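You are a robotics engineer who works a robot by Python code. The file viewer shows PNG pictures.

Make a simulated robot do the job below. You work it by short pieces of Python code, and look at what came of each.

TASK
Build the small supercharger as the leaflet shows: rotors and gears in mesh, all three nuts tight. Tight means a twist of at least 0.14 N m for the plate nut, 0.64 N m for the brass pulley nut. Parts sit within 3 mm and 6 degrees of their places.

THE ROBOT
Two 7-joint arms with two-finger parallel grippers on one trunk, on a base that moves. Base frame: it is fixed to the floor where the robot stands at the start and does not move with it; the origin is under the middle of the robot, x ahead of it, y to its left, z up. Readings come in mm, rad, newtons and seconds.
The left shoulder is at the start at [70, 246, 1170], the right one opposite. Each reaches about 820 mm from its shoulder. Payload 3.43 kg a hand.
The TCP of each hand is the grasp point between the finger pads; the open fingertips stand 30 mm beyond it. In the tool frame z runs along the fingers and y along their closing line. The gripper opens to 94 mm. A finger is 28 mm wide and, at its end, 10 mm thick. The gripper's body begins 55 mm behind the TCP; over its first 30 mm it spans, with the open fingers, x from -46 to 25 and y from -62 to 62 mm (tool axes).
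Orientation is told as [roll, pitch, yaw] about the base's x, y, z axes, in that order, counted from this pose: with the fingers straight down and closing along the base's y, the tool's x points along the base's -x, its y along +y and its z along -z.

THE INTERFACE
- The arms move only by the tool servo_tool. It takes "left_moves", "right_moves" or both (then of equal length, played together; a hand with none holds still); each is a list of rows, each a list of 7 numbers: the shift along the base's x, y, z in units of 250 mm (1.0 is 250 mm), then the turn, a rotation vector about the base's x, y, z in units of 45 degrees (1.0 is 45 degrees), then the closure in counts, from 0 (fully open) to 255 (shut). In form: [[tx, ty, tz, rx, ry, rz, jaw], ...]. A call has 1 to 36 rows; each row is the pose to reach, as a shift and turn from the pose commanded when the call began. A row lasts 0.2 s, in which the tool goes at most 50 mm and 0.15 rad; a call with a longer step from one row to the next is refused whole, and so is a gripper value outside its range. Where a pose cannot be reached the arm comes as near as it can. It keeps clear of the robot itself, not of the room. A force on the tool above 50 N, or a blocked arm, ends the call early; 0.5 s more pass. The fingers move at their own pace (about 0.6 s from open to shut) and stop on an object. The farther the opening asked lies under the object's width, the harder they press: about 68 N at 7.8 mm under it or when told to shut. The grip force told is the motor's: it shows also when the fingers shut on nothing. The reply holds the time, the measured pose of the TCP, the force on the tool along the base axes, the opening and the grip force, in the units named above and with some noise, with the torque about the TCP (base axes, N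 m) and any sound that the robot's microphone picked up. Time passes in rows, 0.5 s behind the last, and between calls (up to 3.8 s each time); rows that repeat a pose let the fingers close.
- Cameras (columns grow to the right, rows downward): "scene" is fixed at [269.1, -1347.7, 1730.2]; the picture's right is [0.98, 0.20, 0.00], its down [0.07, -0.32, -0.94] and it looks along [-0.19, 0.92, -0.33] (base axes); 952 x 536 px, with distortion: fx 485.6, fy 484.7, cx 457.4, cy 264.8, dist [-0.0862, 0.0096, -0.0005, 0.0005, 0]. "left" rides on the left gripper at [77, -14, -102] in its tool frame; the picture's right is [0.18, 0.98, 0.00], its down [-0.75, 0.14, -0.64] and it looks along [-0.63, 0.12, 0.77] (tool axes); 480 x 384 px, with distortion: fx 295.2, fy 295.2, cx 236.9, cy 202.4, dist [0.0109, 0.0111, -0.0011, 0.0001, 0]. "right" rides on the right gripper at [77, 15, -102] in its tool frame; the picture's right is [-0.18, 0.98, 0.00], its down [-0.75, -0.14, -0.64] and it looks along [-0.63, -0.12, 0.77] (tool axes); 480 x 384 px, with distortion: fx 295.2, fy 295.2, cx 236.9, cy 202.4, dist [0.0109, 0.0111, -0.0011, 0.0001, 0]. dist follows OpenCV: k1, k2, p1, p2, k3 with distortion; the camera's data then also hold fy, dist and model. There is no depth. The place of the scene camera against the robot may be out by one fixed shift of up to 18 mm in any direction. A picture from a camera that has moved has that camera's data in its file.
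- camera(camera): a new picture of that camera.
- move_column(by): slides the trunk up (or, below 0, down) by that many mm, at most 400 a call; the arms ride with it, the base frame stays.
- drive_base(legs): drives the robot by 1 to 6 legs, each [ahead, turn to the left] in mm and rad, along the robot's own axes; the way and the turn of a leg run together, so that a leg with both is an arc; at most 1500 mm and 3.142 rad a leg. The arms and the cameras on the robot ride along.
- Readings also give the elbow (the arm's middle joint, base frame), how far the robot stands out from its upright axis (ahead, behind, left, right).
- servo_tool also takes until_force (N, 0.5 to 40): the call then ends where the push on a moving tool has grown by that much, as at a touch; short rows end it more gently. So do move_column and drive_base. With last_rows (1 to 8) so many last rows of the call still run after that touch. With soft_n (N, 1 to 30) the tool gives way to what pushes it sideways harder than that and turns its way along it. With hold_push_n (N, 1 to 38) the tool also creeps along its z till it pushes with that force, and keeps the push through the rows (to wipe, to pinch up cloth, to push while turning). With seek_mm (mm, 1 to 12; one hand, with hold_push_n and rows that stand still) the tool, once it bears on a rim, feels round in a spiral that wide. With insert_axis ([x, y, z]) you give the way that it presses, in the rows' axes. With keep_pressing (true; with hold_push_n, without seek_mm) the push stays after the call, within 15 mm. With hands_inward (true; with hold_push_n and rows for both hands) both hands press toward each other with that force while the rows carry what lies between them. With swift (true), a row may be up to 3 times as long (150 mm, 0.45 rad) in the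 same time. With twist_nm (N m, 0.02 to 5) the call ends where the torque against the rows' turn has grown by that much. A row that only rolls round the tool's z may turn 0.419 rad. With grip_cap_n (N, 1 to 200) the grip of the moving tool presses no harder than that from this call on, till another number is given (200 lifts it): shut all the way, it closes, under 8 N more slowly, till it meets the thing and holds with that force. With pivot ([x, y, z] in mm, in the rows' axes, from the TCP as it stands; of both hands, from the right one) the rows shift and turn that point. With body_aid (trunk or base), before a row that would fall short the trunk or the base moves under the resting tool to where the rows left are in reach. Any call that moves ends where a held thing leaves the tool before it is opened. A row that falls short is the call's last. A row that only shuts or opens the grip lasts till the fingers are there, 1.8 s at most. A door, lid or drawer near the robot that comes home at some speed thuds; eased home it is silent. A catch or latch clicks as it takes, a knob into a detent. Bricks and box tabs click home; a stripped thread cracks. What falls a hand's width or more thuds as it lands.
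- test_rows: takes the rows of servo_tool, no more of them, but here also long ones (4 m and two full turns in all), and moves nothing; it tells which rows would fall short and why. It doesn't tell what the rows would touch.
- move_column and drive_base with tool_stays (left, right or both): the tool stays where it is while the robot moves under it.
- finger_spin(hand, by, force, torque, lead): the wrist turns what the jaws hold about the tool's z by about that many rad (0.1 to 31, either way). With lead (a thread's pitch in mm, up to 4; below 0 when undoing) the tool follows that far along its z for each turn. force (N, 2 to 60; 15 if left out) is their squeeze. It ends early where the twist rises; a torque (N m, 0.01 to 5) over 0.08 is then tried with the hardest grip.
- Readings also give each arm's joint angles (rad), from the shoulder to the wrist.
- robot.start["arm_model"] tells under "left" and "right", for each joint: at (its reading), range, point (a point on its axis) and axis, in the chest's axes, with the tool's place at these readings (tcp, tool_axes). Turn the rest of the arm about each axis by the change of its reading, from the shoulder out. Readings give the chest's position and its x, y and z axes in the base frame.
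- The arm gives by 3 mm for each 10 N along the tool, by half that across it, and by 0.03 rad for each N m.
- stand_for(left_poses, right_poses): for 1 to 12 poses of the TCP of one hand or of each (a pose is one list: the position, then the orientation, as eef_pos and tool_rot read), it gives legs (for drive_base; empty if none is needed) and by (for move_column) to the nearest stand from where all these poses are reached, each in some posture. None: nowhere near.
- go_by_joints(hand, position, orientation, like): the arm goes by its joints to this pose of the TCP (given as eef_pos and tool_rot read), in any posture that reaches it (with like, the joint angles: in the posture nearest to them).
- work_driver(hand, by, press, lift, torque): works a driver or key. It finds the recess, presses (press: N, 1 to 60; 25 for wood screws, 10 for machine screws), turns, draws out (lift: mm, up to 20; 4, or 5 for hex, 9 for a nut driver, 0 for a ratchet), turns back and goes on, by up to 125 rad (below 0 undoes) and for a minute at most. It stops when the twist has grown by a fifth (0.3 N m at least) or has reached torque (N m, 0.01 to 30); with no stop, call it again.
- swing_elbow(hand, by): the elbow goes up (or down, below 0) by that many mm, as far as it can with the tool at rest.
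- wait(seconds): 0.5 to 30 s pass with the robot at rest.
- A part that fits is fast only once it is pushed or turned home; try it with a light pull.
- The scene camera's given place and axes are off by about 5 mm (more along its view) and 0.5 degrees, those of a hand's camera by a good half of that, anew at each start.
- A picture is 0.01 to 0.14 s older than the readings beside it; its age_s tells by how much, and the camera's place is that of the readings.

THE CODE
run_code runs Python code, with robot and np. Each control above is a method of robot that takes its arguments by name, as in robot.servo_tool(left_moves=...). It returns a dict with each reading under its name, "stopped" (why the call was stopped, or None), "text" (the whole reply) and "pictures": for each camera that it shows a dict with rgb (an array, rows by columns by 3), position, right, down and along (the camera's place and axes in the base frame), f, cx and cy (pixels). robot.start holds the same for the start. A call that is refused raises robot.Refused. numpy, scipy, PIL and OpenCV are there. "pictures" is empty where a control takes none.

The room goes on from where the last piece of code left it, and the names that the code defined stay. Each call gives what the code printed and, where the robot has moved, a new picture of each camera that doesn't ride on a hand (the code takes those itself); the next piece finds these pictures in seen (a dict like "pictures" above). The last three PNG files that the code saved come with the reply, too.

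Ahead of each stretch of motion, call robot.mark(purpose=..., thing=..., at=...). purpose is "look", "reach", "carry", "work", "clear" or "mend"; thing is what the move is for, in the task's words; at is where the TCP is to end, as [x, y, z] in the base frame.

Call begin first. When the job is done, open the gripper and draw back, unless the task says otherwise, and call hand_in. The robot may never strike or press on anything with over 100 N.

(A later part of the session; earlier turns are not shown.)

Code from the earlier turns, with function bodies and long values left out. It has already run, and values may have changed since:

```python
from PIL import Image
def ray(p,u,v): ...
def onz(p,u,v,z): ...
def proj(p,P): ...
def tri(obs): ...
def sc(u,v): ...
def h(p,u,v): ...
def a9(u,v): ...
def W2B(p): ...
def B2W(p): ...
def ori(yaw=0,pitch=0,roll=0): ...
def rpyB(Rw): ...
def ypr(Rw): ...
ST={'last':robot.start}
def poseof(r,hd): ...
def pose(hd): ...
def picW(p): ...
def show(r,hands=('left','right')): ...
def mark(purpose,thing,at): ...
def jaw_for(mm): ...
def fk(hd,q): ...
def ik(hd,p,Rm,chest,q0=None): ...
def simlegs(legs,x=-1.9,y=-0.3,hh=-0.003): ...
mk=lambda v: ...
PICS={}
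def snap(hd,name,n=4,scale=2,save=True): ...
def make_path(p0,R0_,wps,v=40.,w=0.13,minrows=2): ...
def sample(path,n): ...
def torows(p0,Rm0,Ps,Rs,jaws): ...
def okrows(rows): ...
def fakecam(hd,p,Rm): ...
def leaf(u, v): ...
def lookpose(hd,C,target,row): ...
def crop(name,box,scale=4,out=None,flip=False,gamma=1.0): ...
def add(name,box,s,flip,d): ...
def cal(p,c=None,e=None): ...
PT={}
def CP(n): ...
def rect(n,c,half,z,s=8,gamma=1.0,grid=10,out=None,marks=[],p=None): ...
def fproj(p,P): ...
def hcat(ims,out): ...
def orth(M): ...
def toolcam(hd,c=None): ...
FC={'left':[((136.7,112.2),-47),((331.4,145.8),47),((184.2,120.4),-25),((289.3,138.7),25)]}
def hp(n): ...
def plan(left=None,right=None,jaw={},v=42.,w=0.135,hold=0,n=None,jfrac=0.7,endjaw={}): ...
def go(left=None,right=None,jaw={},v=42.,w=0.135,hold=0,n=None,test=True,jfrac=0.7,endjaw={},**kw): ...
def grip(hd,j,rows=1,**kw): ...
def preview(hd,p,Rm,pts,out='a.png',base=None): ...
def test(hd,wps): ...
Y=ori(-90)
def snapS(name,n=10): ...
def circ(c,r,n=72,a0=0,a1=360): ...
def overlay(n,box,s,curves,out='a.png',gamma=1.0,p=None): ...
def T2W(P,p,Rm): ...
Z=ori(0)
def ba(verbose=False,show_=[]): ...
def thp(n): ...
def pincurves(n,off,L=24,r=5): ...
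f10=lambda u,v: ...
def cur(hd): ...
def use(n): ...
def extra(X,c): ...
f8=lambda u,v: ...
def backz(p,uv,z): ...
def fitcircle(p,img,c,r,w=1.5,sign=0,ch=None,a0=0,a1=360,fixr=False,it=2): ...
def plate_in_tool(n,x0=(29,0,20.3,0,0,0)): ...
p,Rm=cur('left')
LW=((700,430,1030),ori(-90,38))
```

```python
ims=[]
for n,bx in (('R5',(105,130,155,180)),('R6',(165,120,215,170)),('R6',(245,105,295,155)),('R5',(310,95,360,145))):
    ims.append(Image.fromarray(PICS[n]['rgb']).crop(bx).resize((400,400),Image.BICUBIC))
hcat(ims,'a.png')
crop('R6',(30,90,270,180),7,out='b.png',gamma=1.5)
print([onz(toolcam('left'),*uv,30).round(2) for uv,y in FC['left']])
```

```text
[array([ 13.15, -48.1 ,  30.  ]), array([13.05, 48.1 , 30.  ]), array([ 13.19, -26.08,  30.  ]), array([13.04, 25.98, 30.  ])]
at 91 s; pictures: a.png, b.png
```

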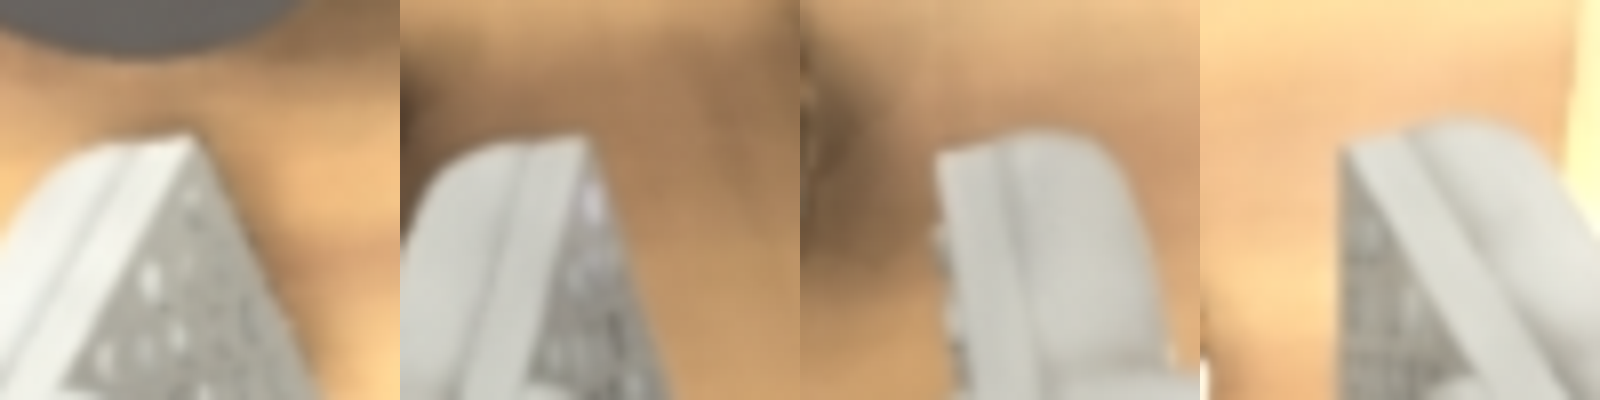

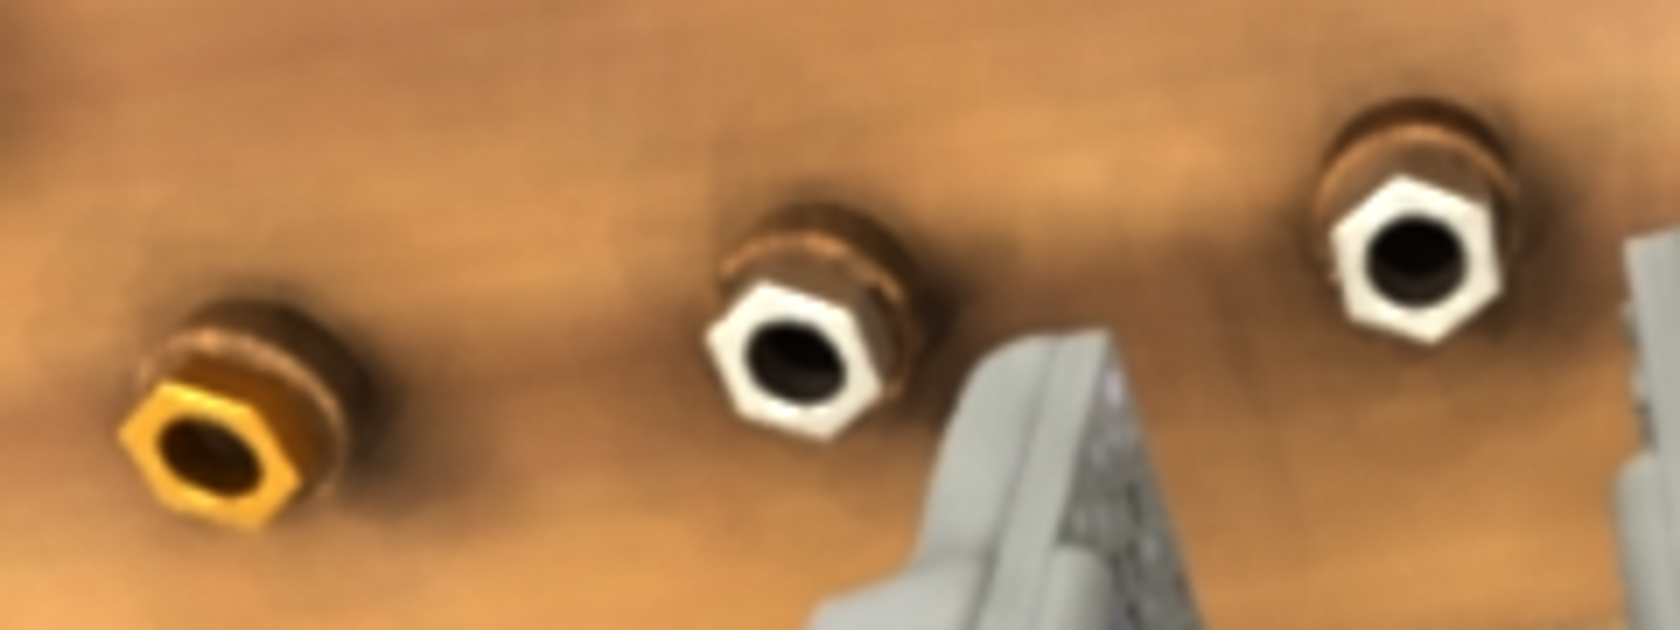

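```python
g8=lambda bx,u,v:(bx[0]+(u+.5)/8-.5,bx[1]+(v+.5)/8-.5)
FC['right']=[(g8((105,130),193,132),-47),(g8((310,95),140,147),47),(g8((165,120),189,132),-17.15),(g8((245,105),136,153),17.15)]
add('R6',(30,90),7,False,dict(nutA=(1417,261),nutB=(795,362),nutC=(210,455)))
add('L30',(0,0),3,False,dict(bsNL=(494,138),bsFL=(801,202),lbFR=(1359,152),rbFL=(947,485),pulley=(718,567)))
def extra(X,c):
    r=[]
    for g in (['lbFR','lbNR','rbFL','rbNL','rbNR','lbFL','lbNL'],['bsFL','bsNL','bsNR','bsFR'],['pinF','pinN'],['pl_sF','pl_hR','pl_dR','pl_dL','pl_hL','pl_sN'],['dowL','dowR'],['studF','studN'],['gearA','gearB'],['nutA','nutB','nutC']):
        z=np.array([X[k][2] for k in g if k in X])
        if len(z)>1: r+=list((z-z.mean())/0.2)
    m={}
    for hd,l in FC.items():
        P=backz(toolcam(hd,c[hd]),[uv for uv,y in l],30)
        for i in range(0,len(P),2): r+=[(P[i][1]+P[i+1][1])/0.2,(P[i][0]-P[i+1][0])/0.2]
        m[hd]=(P[:,0].mean(),P[1,1]-P[0,1])
    r+=[(m['left'][0]-m['right'][0])/0.25,(m['left'][1]-m['right'][1])/0.3,(X['dowL'][2]-934.8)/0.4]
    return np.array(r)
ba(True,['nutA','nutB','nutC','gearA','gearB','pulley','studN','studF'])
print(backz(toolcam('right'),[uv for uv,y in FC['right']],30));use('R6');print(cur('right')[0],ypr(cur('right')[1]))
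A=PT['nutA']
def hexc(c,af,ang=0,n=8):
    V=[np.array([c[0]+af/np.sqrt(3)*np.cos(t),c[1]+af/np.sqrt(3)*np.sin(t),c[2]]) for t in np.radians(ang+60*np.arange(7))]
    return np.concatenate([np.linspace(V[i],V[i+1],n) for i in range(6)])
cv=[]
for k in ('nutA','nutB','nutC'): cv+=[hexc(PT[k],13),hexc(PT[k]-[0,0,6.8],13)]
overlay('R6',(30,90,270,180),7,cv,'b.png')
```

```text
misfit L5 {'flR': [1.0, -0.2]}
left [ 1.71 -0.26 -0.73] [ 5.2 -1.9 -0.4] +- [0.14 0.36 0.42] [0.8 0.7 0.7]
right [ 2.42 -1.19  1.93] [ 5.5 -6.2  0.2] +- [0.27 0.47 0.54] [1.7 1.5 1.1]
nutA [842.63  37.4  873.57] [0.4 0.4 0.6]
nutB [842.27 -17.7  873.61] [0.5 0.4 0.6]
nutC [842.09 -72.58 873.57] [0.5 0.6 0.6]
gearA [760.36  42.48 871.85] [0.4 0.4 0.6]
gearB [755.93 -38.71 871.8 ] [0.4 0.5 0.7]
pulley [ 773.68 -113.77  881.18] [0.5 0.7 0.8]
studN [636.45 217.24 959.78] [0.2 0.3 0.4]
studF [728.27 217.62 959.93] [0.2 0.3 0.5]
[[ 13.679 -48.177  30.   ]
 [ 13.294  48.039  30.   ]
 [ 13.657 -17.771  30.   ]
 [ 13.576  17.894  30.   ]]
[842.127  36.745 935.634] [ 0.181 -0.229 -0.111]
at 91 s; pictures: b.png
```

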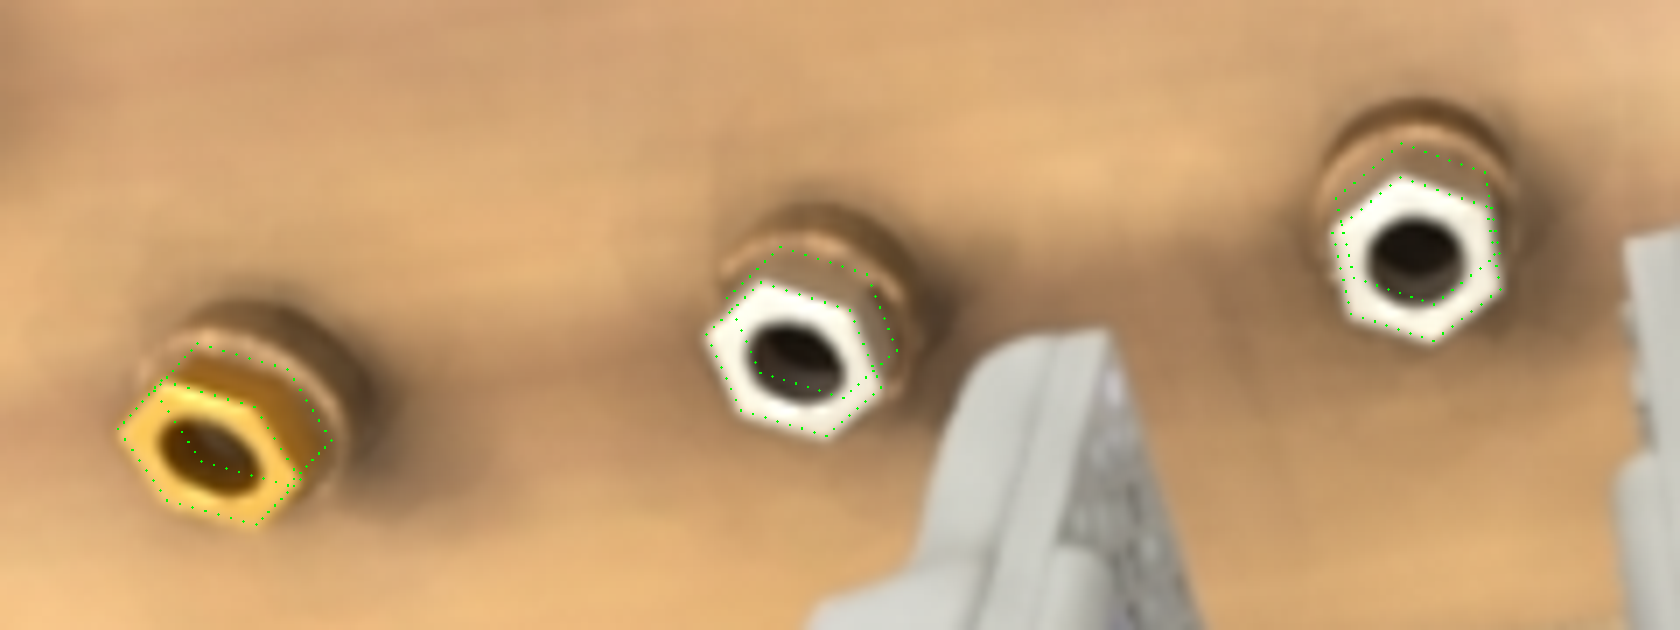

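```python
go(right=[((A[0],A[1],898.2),Z)],jaw={'right':jaw_for(24)},v=14,hold=2,endjaw={'right':255})
snap('right','R7',6)
assert 10<ST['last']['right_opening']<14
p,Rm=cur('right');SF=PT['studF']
mark('carry','the first steel nut',(SF[0],SF[1],990))
go(right=[(p+[0,0,14],Z),((825,60,965),Z),((765,165,1015),Z),((SF[0],SF[1],1003),Z)],v=32,hold=3)
snap('right','R8',8)
```

```text
t 93.0 stopped: None
  right [842.9  38.2 898.7] ypr [-0.3  0.3  0.5] F [ 0.3 -0.7  0.3] T [0.02 0.02 0.  ] open 11.7 grip 68.4 q [ 1.92  0.44  0.81  1.43  1.69  1.22 -2.71]
  > right joints allow a turn about the tool's z of: [6.109, -0.175]
   cam-pose right [842.7  38.4 898.3] [-0.24  0.28  0.38]
t 95.7 stopped: None
  right [ 727.3  217.4 1004.5] ypr [ 0.1  0.1 -0.2] F [ 0.6 -0.6 -1.4] T [-0.04  0.01  0.  ] open 11.7 grip 68.0 q [ 2.13  0.16  1.03  1.65  1.76  1.37 -2.31]
  > right joints allow a turn about the tool's z of: [5.411, -0.698]
   cam-pose right [ 727.6  217.6 1004. ] [ 0.19  0.01 -0.22]
at 96 s; pictures: scene, R7.png, R8.png
```

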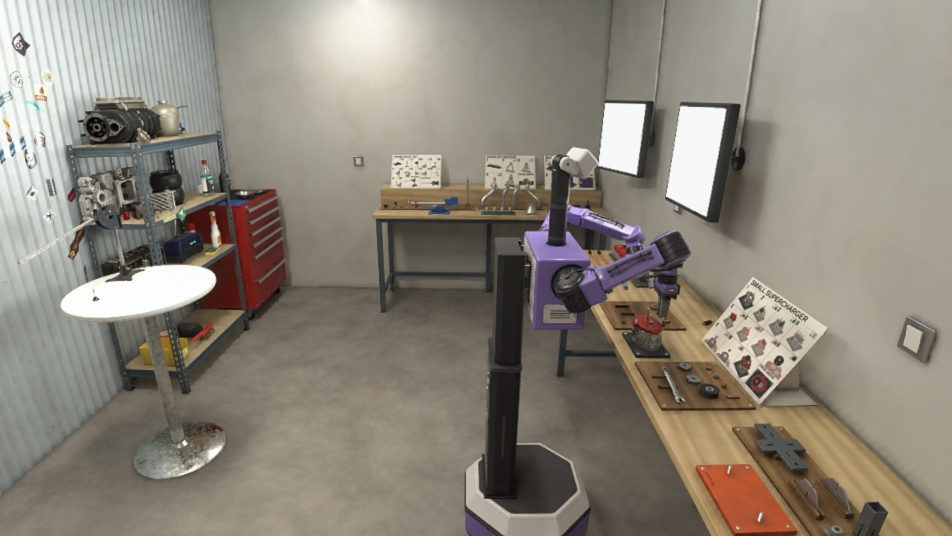

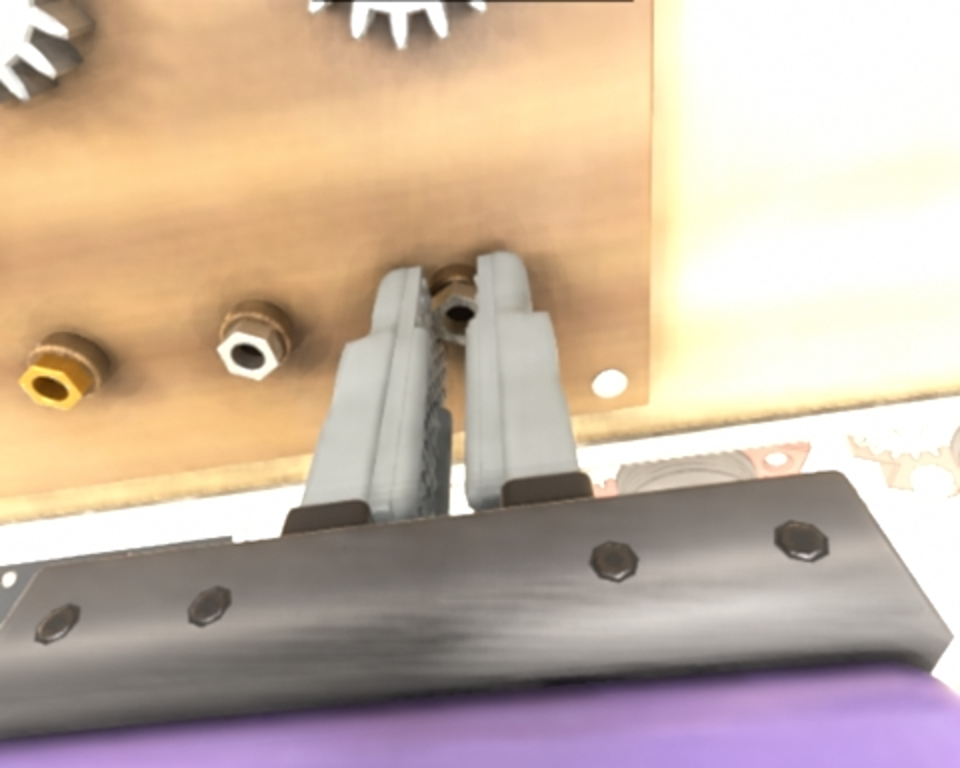

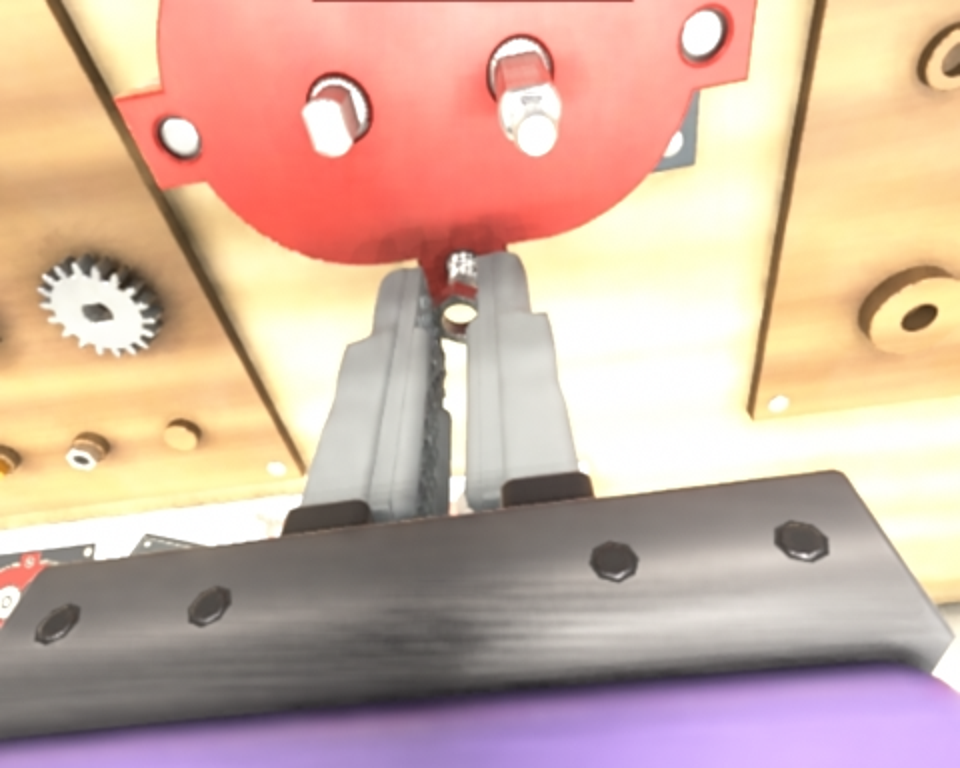

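```python
add('R7',(0,0),2,False,dict(nutB=(248,356),nutC=(49,388),rbFL=(610,383)))
add('R8',(0,0),2,False,dict(shaft=(537,135),shaft2=(328,128),gearA=(97,312),nutB=(82,460),rbFL=(277,469),lbFR=(779,403),pinL=(703,32),pinR=(180,137)))
add('L29',(0,0),2,False,dict(pinR=(445,426)))
add('L30',(0,0),3,False,dict(pinL=(615,424)))
ba(True,['shaft','shaft2','pinL','pinR','studF','studN']);use('R8');print(cur('right')[0],ypr(cur('right')[1]))
p,Rm=thp('R7');offn=Rm.T@(PT['nutA']-p);print(p,offn);offn[1]=0
def nutcurves(n,off):
    pT,RT=thp(n);return [T2W(hexc(off+[0,0,z],13),pT,RT) for z in (0,6.8)]+[T2W(circ(off,4,24),pT,RT)]
snap('left','L31',8,save=False)
hcat([overlay('R8',(205,115,260,180),14,nutcurves('R8',offn)+[circ(PT['studF'],4,24),circ(PT['studF']-[0,0,14],4,24)],out=None),
      overlay('L31',(205,150,275,215),14,nutcurves('R8',offn)+[circ(PT['studF'],4,24)],out=None).rotate(180)],'a.png')
```

```text
misfit L5 {'flR': [1.1, -0.2]}
misfit L17 {'bsFL': [-0.9, 0.2]}
left [ 1.76 -0.46 -0.81] [ 5.3 -1.9 -0.3] +- [0.14 0.34 0.41] [0.8 0.7 0.7]
right [ 2.09 -1.48  1.73] [ 6.3 -7.5 -1.5] +- [0.2  0.39 0.49] [1.3 1.1 0.9]
shaft [682.74 239.6  994.79] [0.2 0.2 0.5]
shaft2 [682.64 195.53 962.65] [0.2 0.3 0.7]
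pinL [682.4  281.31 945.71] [0.3 0.3 0.6]
pinR [682.38 153.33 944.4 ] [0.3 0.7 1.1]
studF [728.27 217.96 959.98] [0.2 0.2 0.5]
studN [636.47 217.46 959.75] [0.2 0.2 0.4]
[ 727.286  217.259 1003.316] [ 0.248 -0.051 -0.233]
[842.733  37.709 897.941] [ 0.186 -0.132 24.313]
at 96 s; pictures: a.png
```

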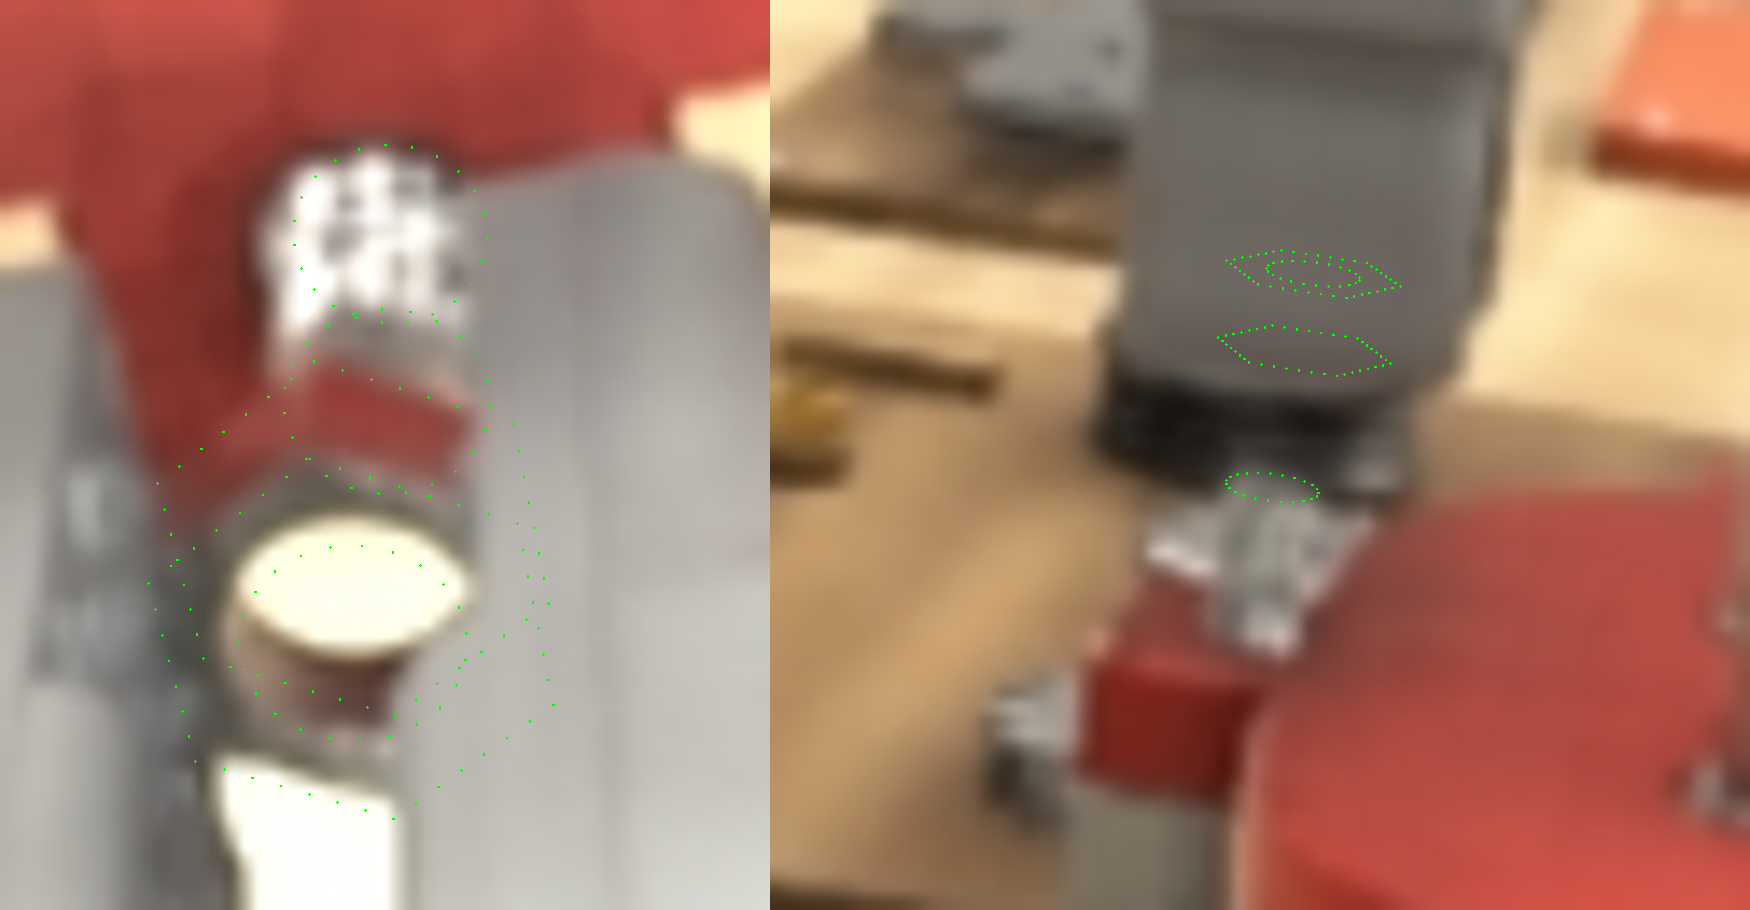

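```python
go(right=[((728.6,217.5,998),Z),((728.6,217.5,983),Z)],v=2,until_force=3)
snap('right','R9',8);snap('left','L32',8,save=False)
crop('L32',(205,150,275,215),14,flip=True,out='a.png')
```

```text
t 98.6 stopped: None
  right [728.1 218.2 984.1] ypr [-0.3 -0.  -0.1] F [-0.5  1.9  0.3] T [0.05 0.02 0.01] open 11.7 grip 67.7 q [ 2.11  0.15  1.    1.65  1.76  1.32 -2.28]
  > right joints allow a turn about the tool's z of: [5.585, -0.698]
   cam-pose right [729.4 217.9 983.4] [-0.32  0.02 -0.16]
at 99 s; pictures: scene, R9.png, a.png
```

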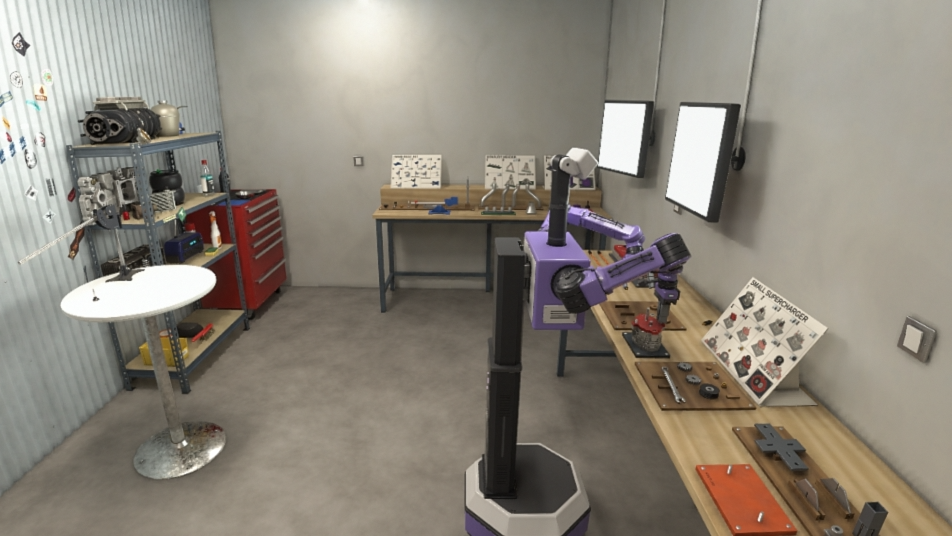

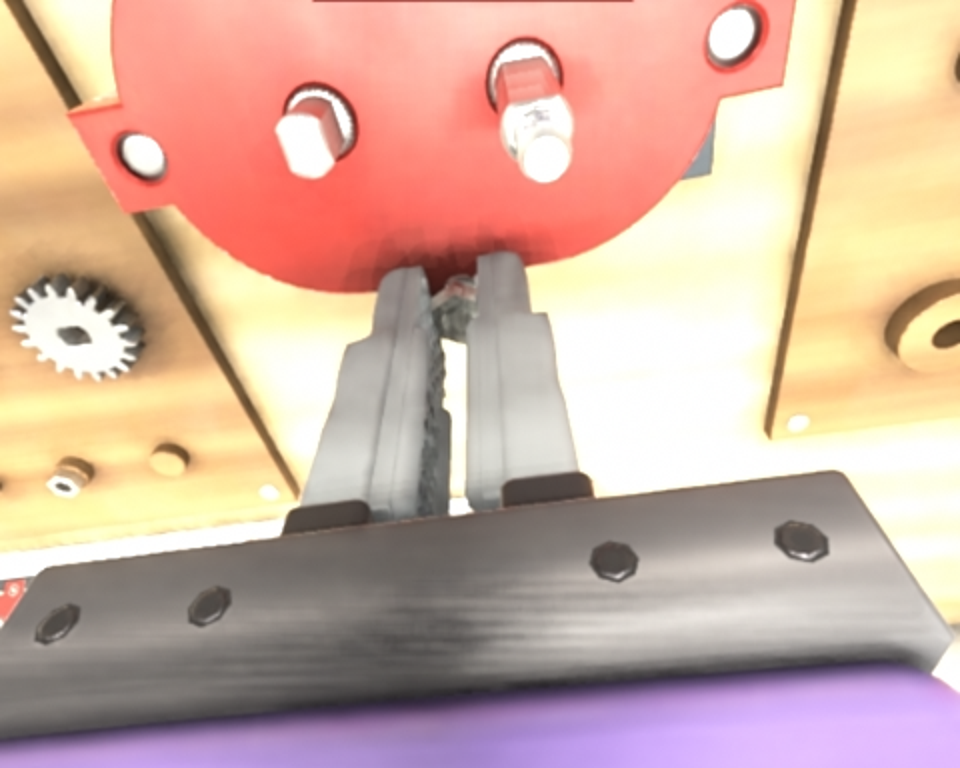

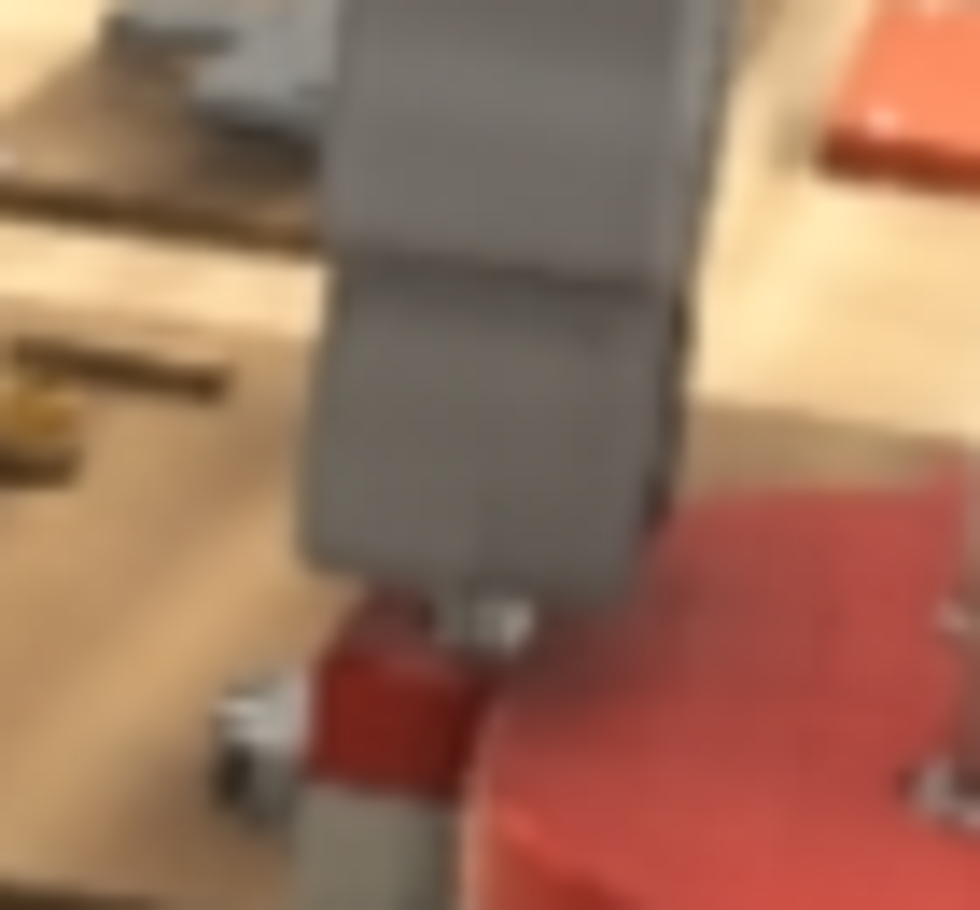

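```python
p,Rm=cur('right')
go(right=[(p+[0,0.2,-8],Rm)],v=1.5,until_force=4)
snap('right','R10',8,save=False)
hcat([overlay(n,(205,115,260,180),12,[],out=None,gamma=.8) for n in ('R9','R10')],'a.png')
```

```text
t 100.0 stopped: stopped in row 4 (right hand): the force on the tool changed by as much as was asked; the commanded pose now lies on the row's line, as far along as the tool got
  right [728.8 216.9 983. ] ypr [-0.3 -0.  -0.2] F [-0.2  3.1  0. ] T [0.05 0.02 0.  ] open 11.7 grip 68.3 q [ 2.11  0.15  1.    1.65  1.76  1.32 -2.28]
  > right joints allow a turn about the tool's z of: [5.585, -0.698]
  > stopped in row 4 (right hand): the force on the tool changed by as much as was asked; the commanded pose now lies on the row's line, as far along as the tool got
   cam-pose right [729.3 217.6 982.6] [-0.33 -0.   -0.18]
at 100 s; pictures: scene, a.png
```

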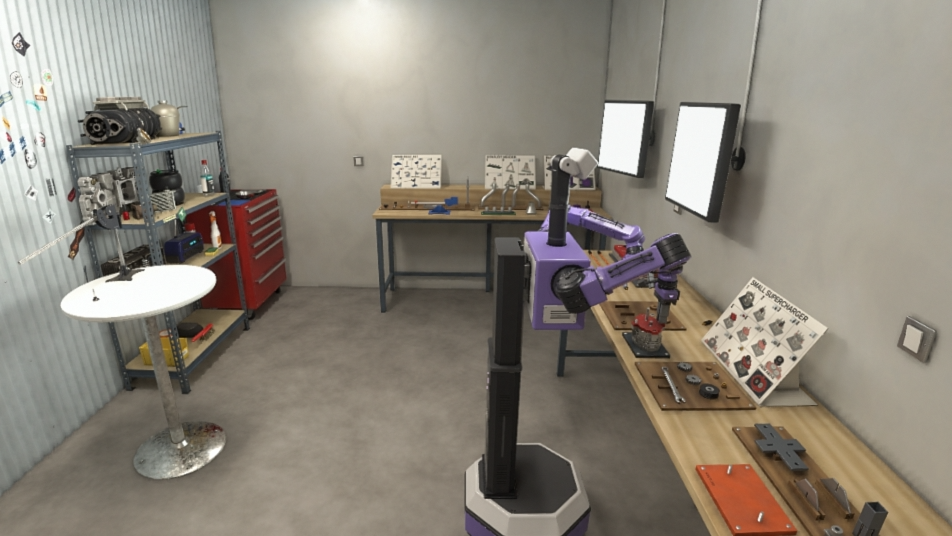

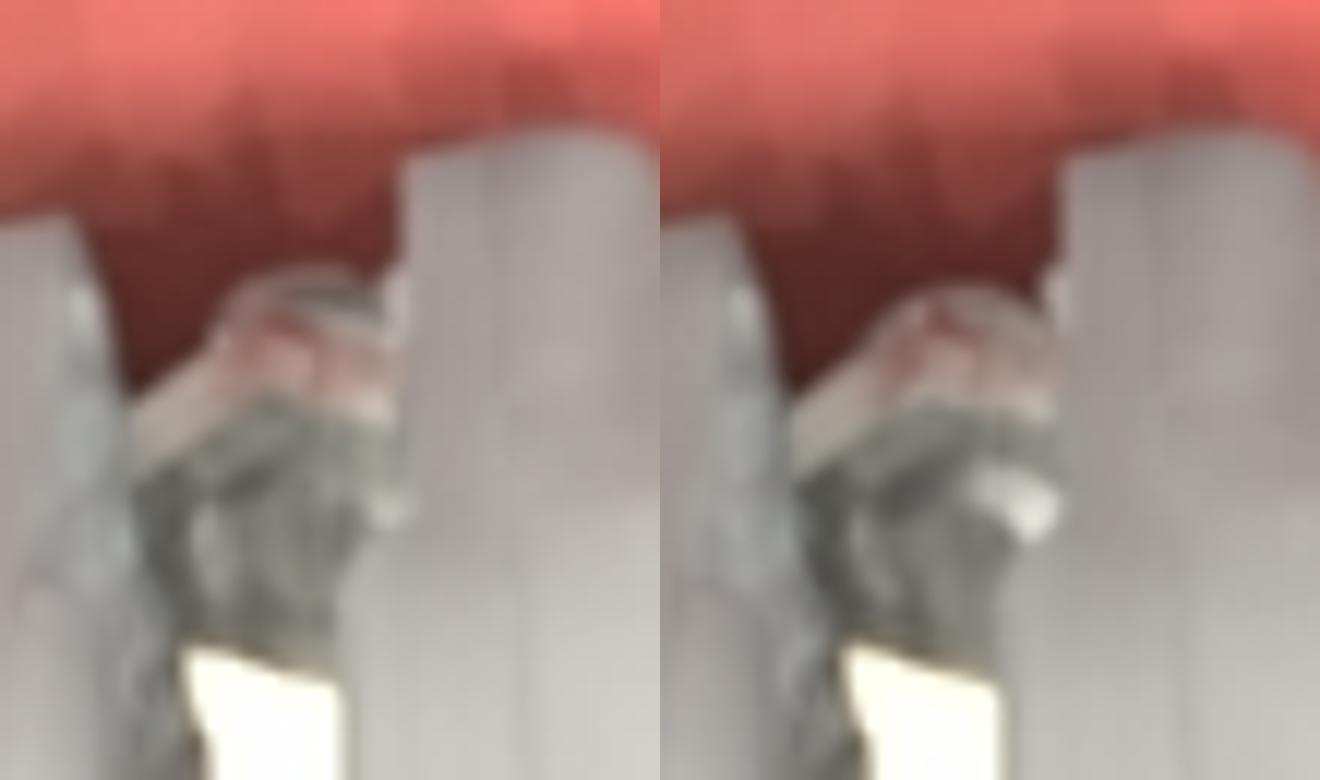

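```python
mark('work','the first steel nut',(728.4,217.7,977))
r=robot.finger_spin(hand='right',by=12.6,force=15,torque=0.28,lead=1.25);show(r,['right']);print(r['text'])
snap('right','R11',8);snap('left','L33',8,save=False)
crop('L33',(205,150,275,215),14,flip=True,out='a.png')
```

```text
t 135.9 stopped: None
  right [729.  216.9 978.7] ypr [177.9   0.5  -0.2] F [-0.2  0.2  0.4] T [0.01 0.02 0.01] open 21.7 grip 0.1 q [1.98 0.21 1.12 1.65 1.57 1.44 0.91]
  > fingers rolled: 12.601
  > strokes: 5
t: 135.9
left_eef_pos: [614.4, 545.8, 1028.9]
left_tool_rot: [-0.003, -0.657, -1.391]
left_wrist_force: [0.1, 0.3, -0.3]
left_mean force: [0.01, 0.17, -0.08]
left_ft_torque: [0.0, 0.01, 0.01]
left_opening: 93.9
left_gripper_force: 0.1
left_joint angles: [2.496, 1.25, 0.572, 2.04, -0.431, -1.227, -0.84]
left_elbow: [286.3, 776.8, 1239.3]
right_eef_pos: [680.3, 340.2, 978.7]
right_tool_rot: [-0.003, -0.008, -3.003]
right_wrist_force: [-0.2, 0.2, 0.4]
right_mean force: [0.16, -0.17, 0.44]
right_ft_torque: [0.01, 0.02, 0.01]
right_opening: 21.7
right_gripper_force: 0.1
right_joint angles: [1.983, 0.211, 1.124, 1.646, 1.567, 1.436, 0.908]
right_elbow: [618.0, 28.6, 1275.0]
trunk travel left (down, up): [-751.0, 89.0]
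robot x, y, heading: [230.1, 236.9, 0.194]
stands out: [563.0, 272.0, 592.0, 349.0]
chest position: [232.5, 237.9, 1171.9]
chest axes: [[0.9815, 0.1915, -0.0002], [-0.1915, 0.9815, -0.0001], [0.0002, 0.0001, 1.0]]
fingers rolled: 12.601
strokes: 5
at 136 s; pictures: scene, R11.png, a.png
```

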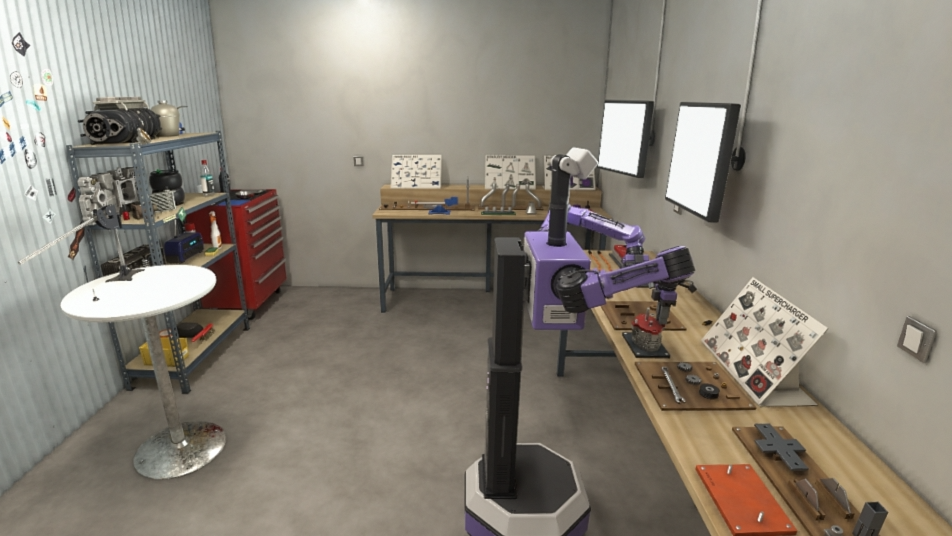

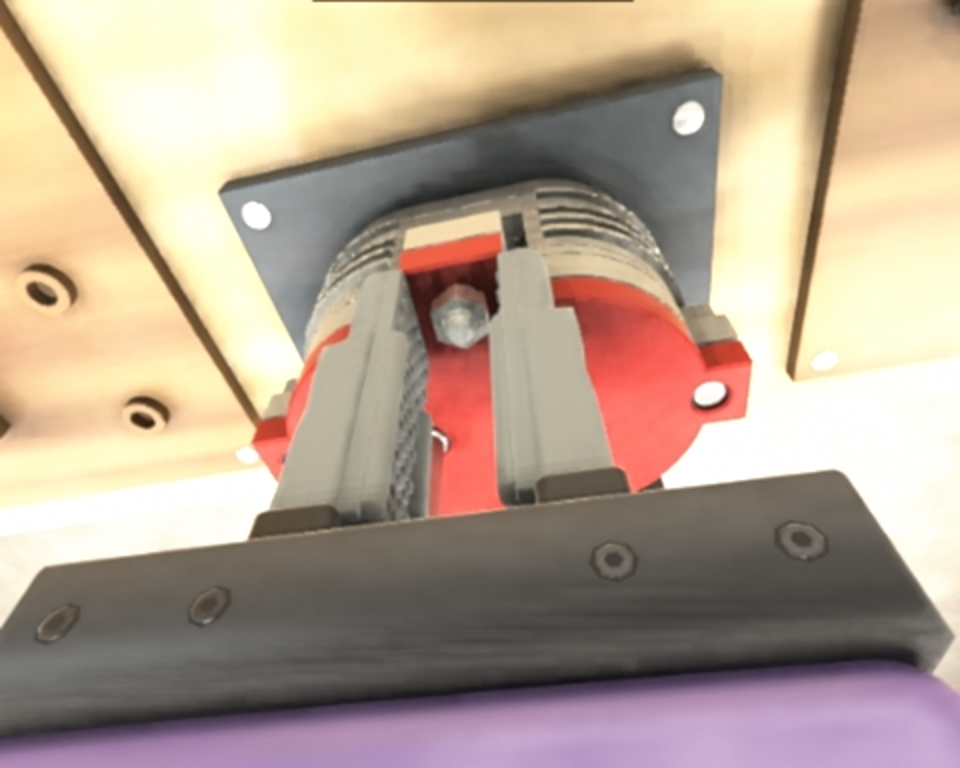

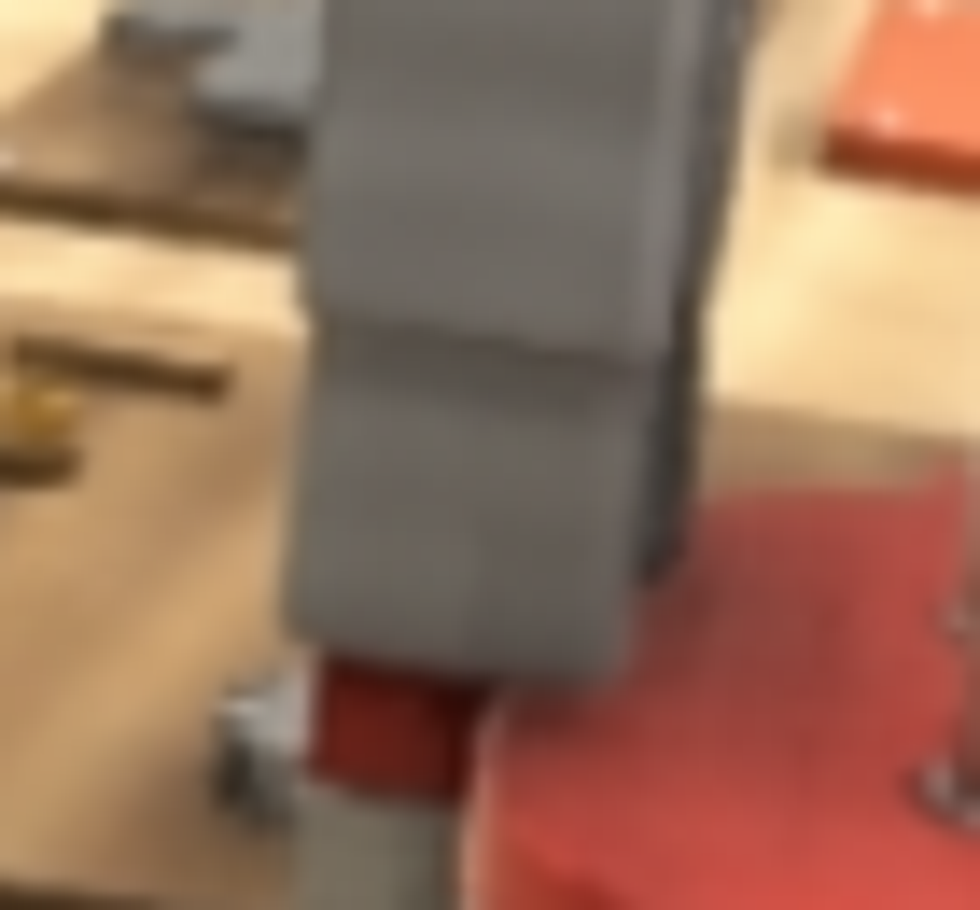

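```python
add('R11',(0,0),2,False,dict(bsFL=(256,215),bsFR=(688,117),pinR=(710,393),rbNL=(824,361)))
add('R9',(0,0),2,False,dict(shaft=(546,158),shaft2=(307,146),gearA=(73,335),nutB=(64,486),rbFL=(269,492),lbFR=(798,423),pinL=(733,35),pinR=(143,157)))
ba(True,['studF']);print(thp('R11')[0],thp('R9')[0])
SF=PT['studF']
hcat([overlay('R11',(205,125,255,185),12,cv,out=None,gamma=1) for cv in ([],[hexc((SF[0],SF[1],z),13,-2) for z in (956,949.2)]+[circ(SF,3.5,24)])],'a.png')
```

```text
misfit R1 {'pl_sF': [-0.9, -0.8]}
misfit L5 {'flR': [1.1, -0.2]}
misfit L17 {'bsFL': [-0.9, 0.2]}
left [ 1.79 -0.57 -0.85] [ 5.5 -1.8 -0.3] +- [0.13 0.33 0.4 ] [0.8 0.7 0.7]
right [ 1.96 -1.49  1.53] [ 6.3 -8.5 -1.2] +- [0.17 0.36 0.45] [1.1 0.9 0.8]
studF [728.28 218.11 960.01] [0.2 0.2 0.5]
[728.785 217.646 978.72 ] [729.683 216.997 983.462]
at 136 s; pictures: a.png
```

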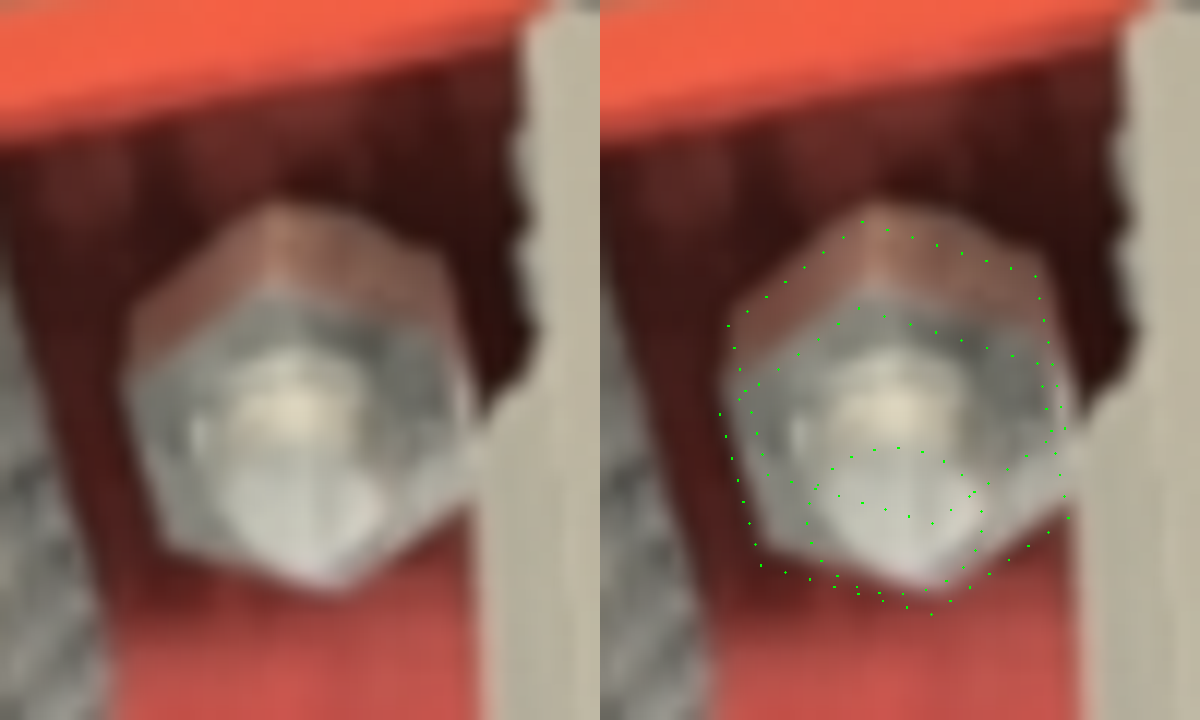

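```python
r=robot.finger_spin(hand='right',by=14,force=15,torque=0.28,lead=1.25);show(r,['right'])
snap('right','R12',8);snap('left','L34',8,save=False)
crop('L34',(205,150,275,215),14,flip=True,out='a.png')
```

```text
t 183.4 stopped: None
  right [728.7 217.5 977. ] ypr [95.5  0.9 -0.1] F [ 0.6  0.1 -0.1] T [-0.01 -0.02  0.01] open 22.4 grip 0.1 q [1.82 0.28 1.3  1.66 1.32 1.6  2.34]
  > fingers rolled: 13.998
  > strokes: 6
at 183 s; pictures: scene, R12.png, a.png
```

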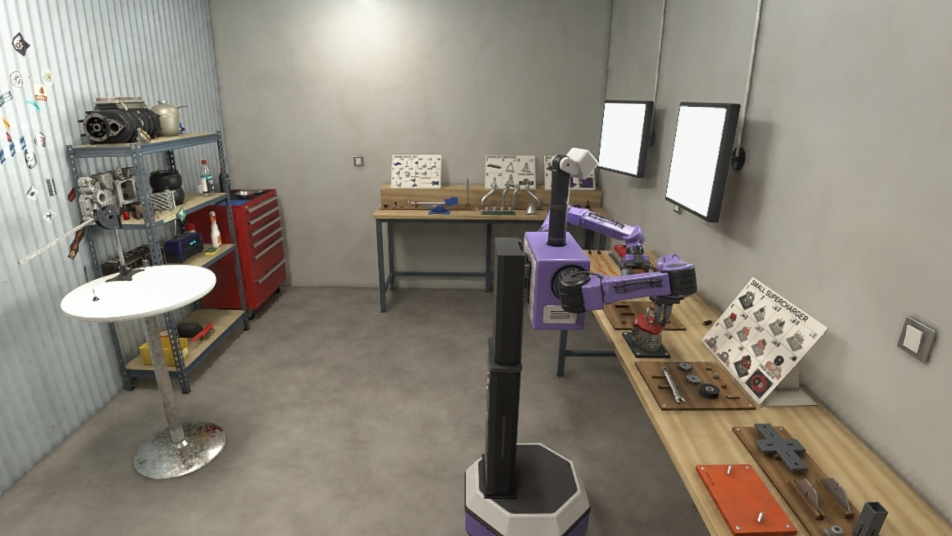

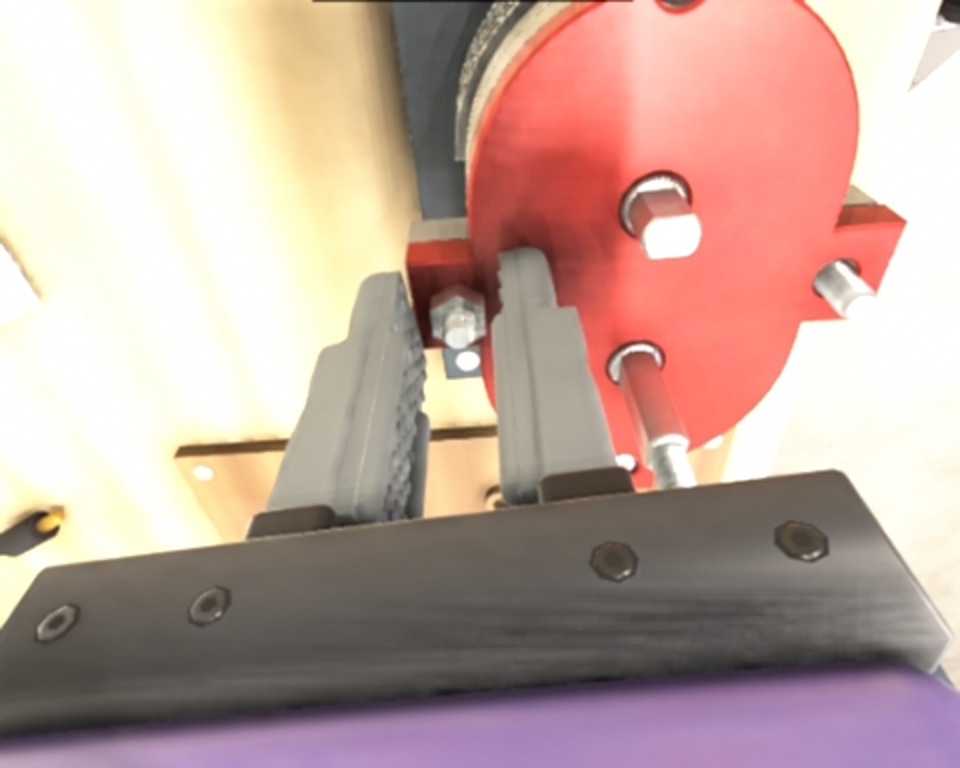

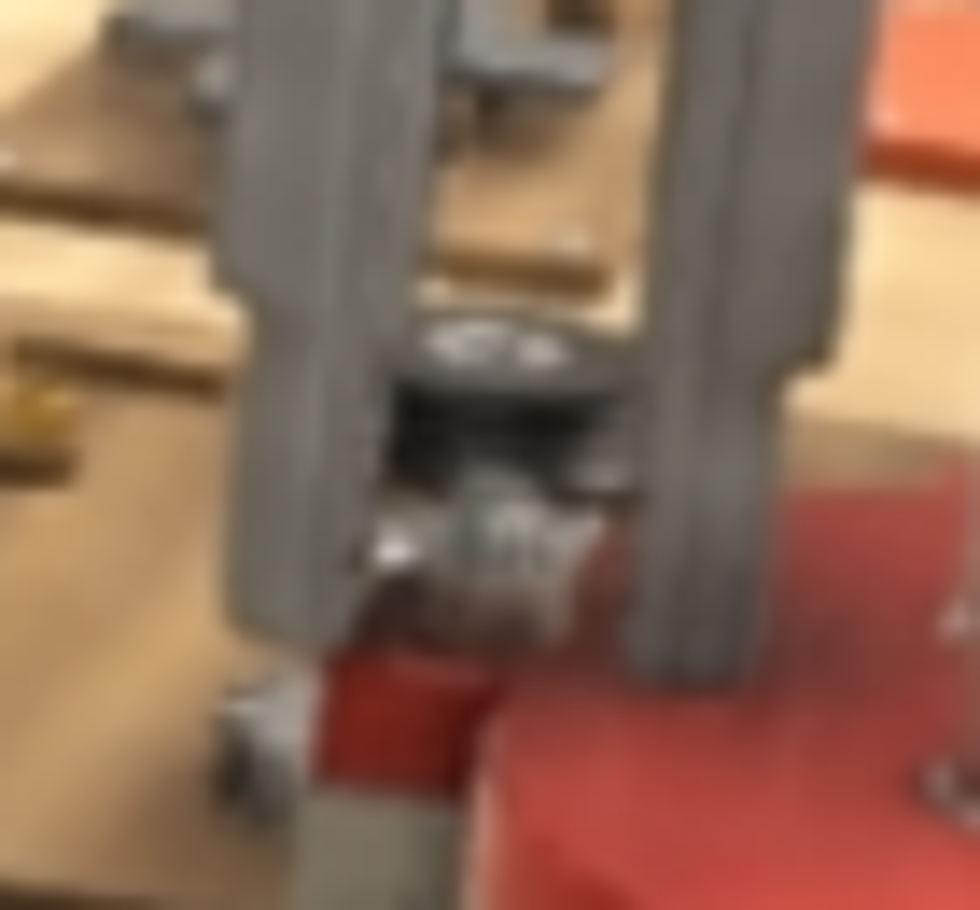

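```python
add('R12',(0,0),2,False,dict(shaft2=(671,238),studN=(860,304),bsFL=(467,360),lbFR=(203,472)))
ba(False,['studF']);print(thp('R12')[0],ypr(thp('R12')[1]))
SF=PT['studF']
hcat([overlay('R12',(205,125,255,185),12,cv,out=None,gamma=1) for cv in ([],[hexc((SF[0],SF[1],z),13,95.5) for z in (952.5,945.7)]+[circ(SF,3.5,24)])]+[overlay('R11',(205,125,255,185),12,[],out=None)],'a.png')
```

```text
misfit R1 {'pl_sF': [-0.9, -0.8]}
misfit L5 {'flR': [1.1, -0.2]}
misfit R9 {'shaft2': [-0.9, 0.2]}
studF [728.36 218.03 959.95] [0.2 0.2 0.5]
[728.55  217.649 977.482] [95.411  0.781  0.007]
at 183 s; pictures: a.png
```

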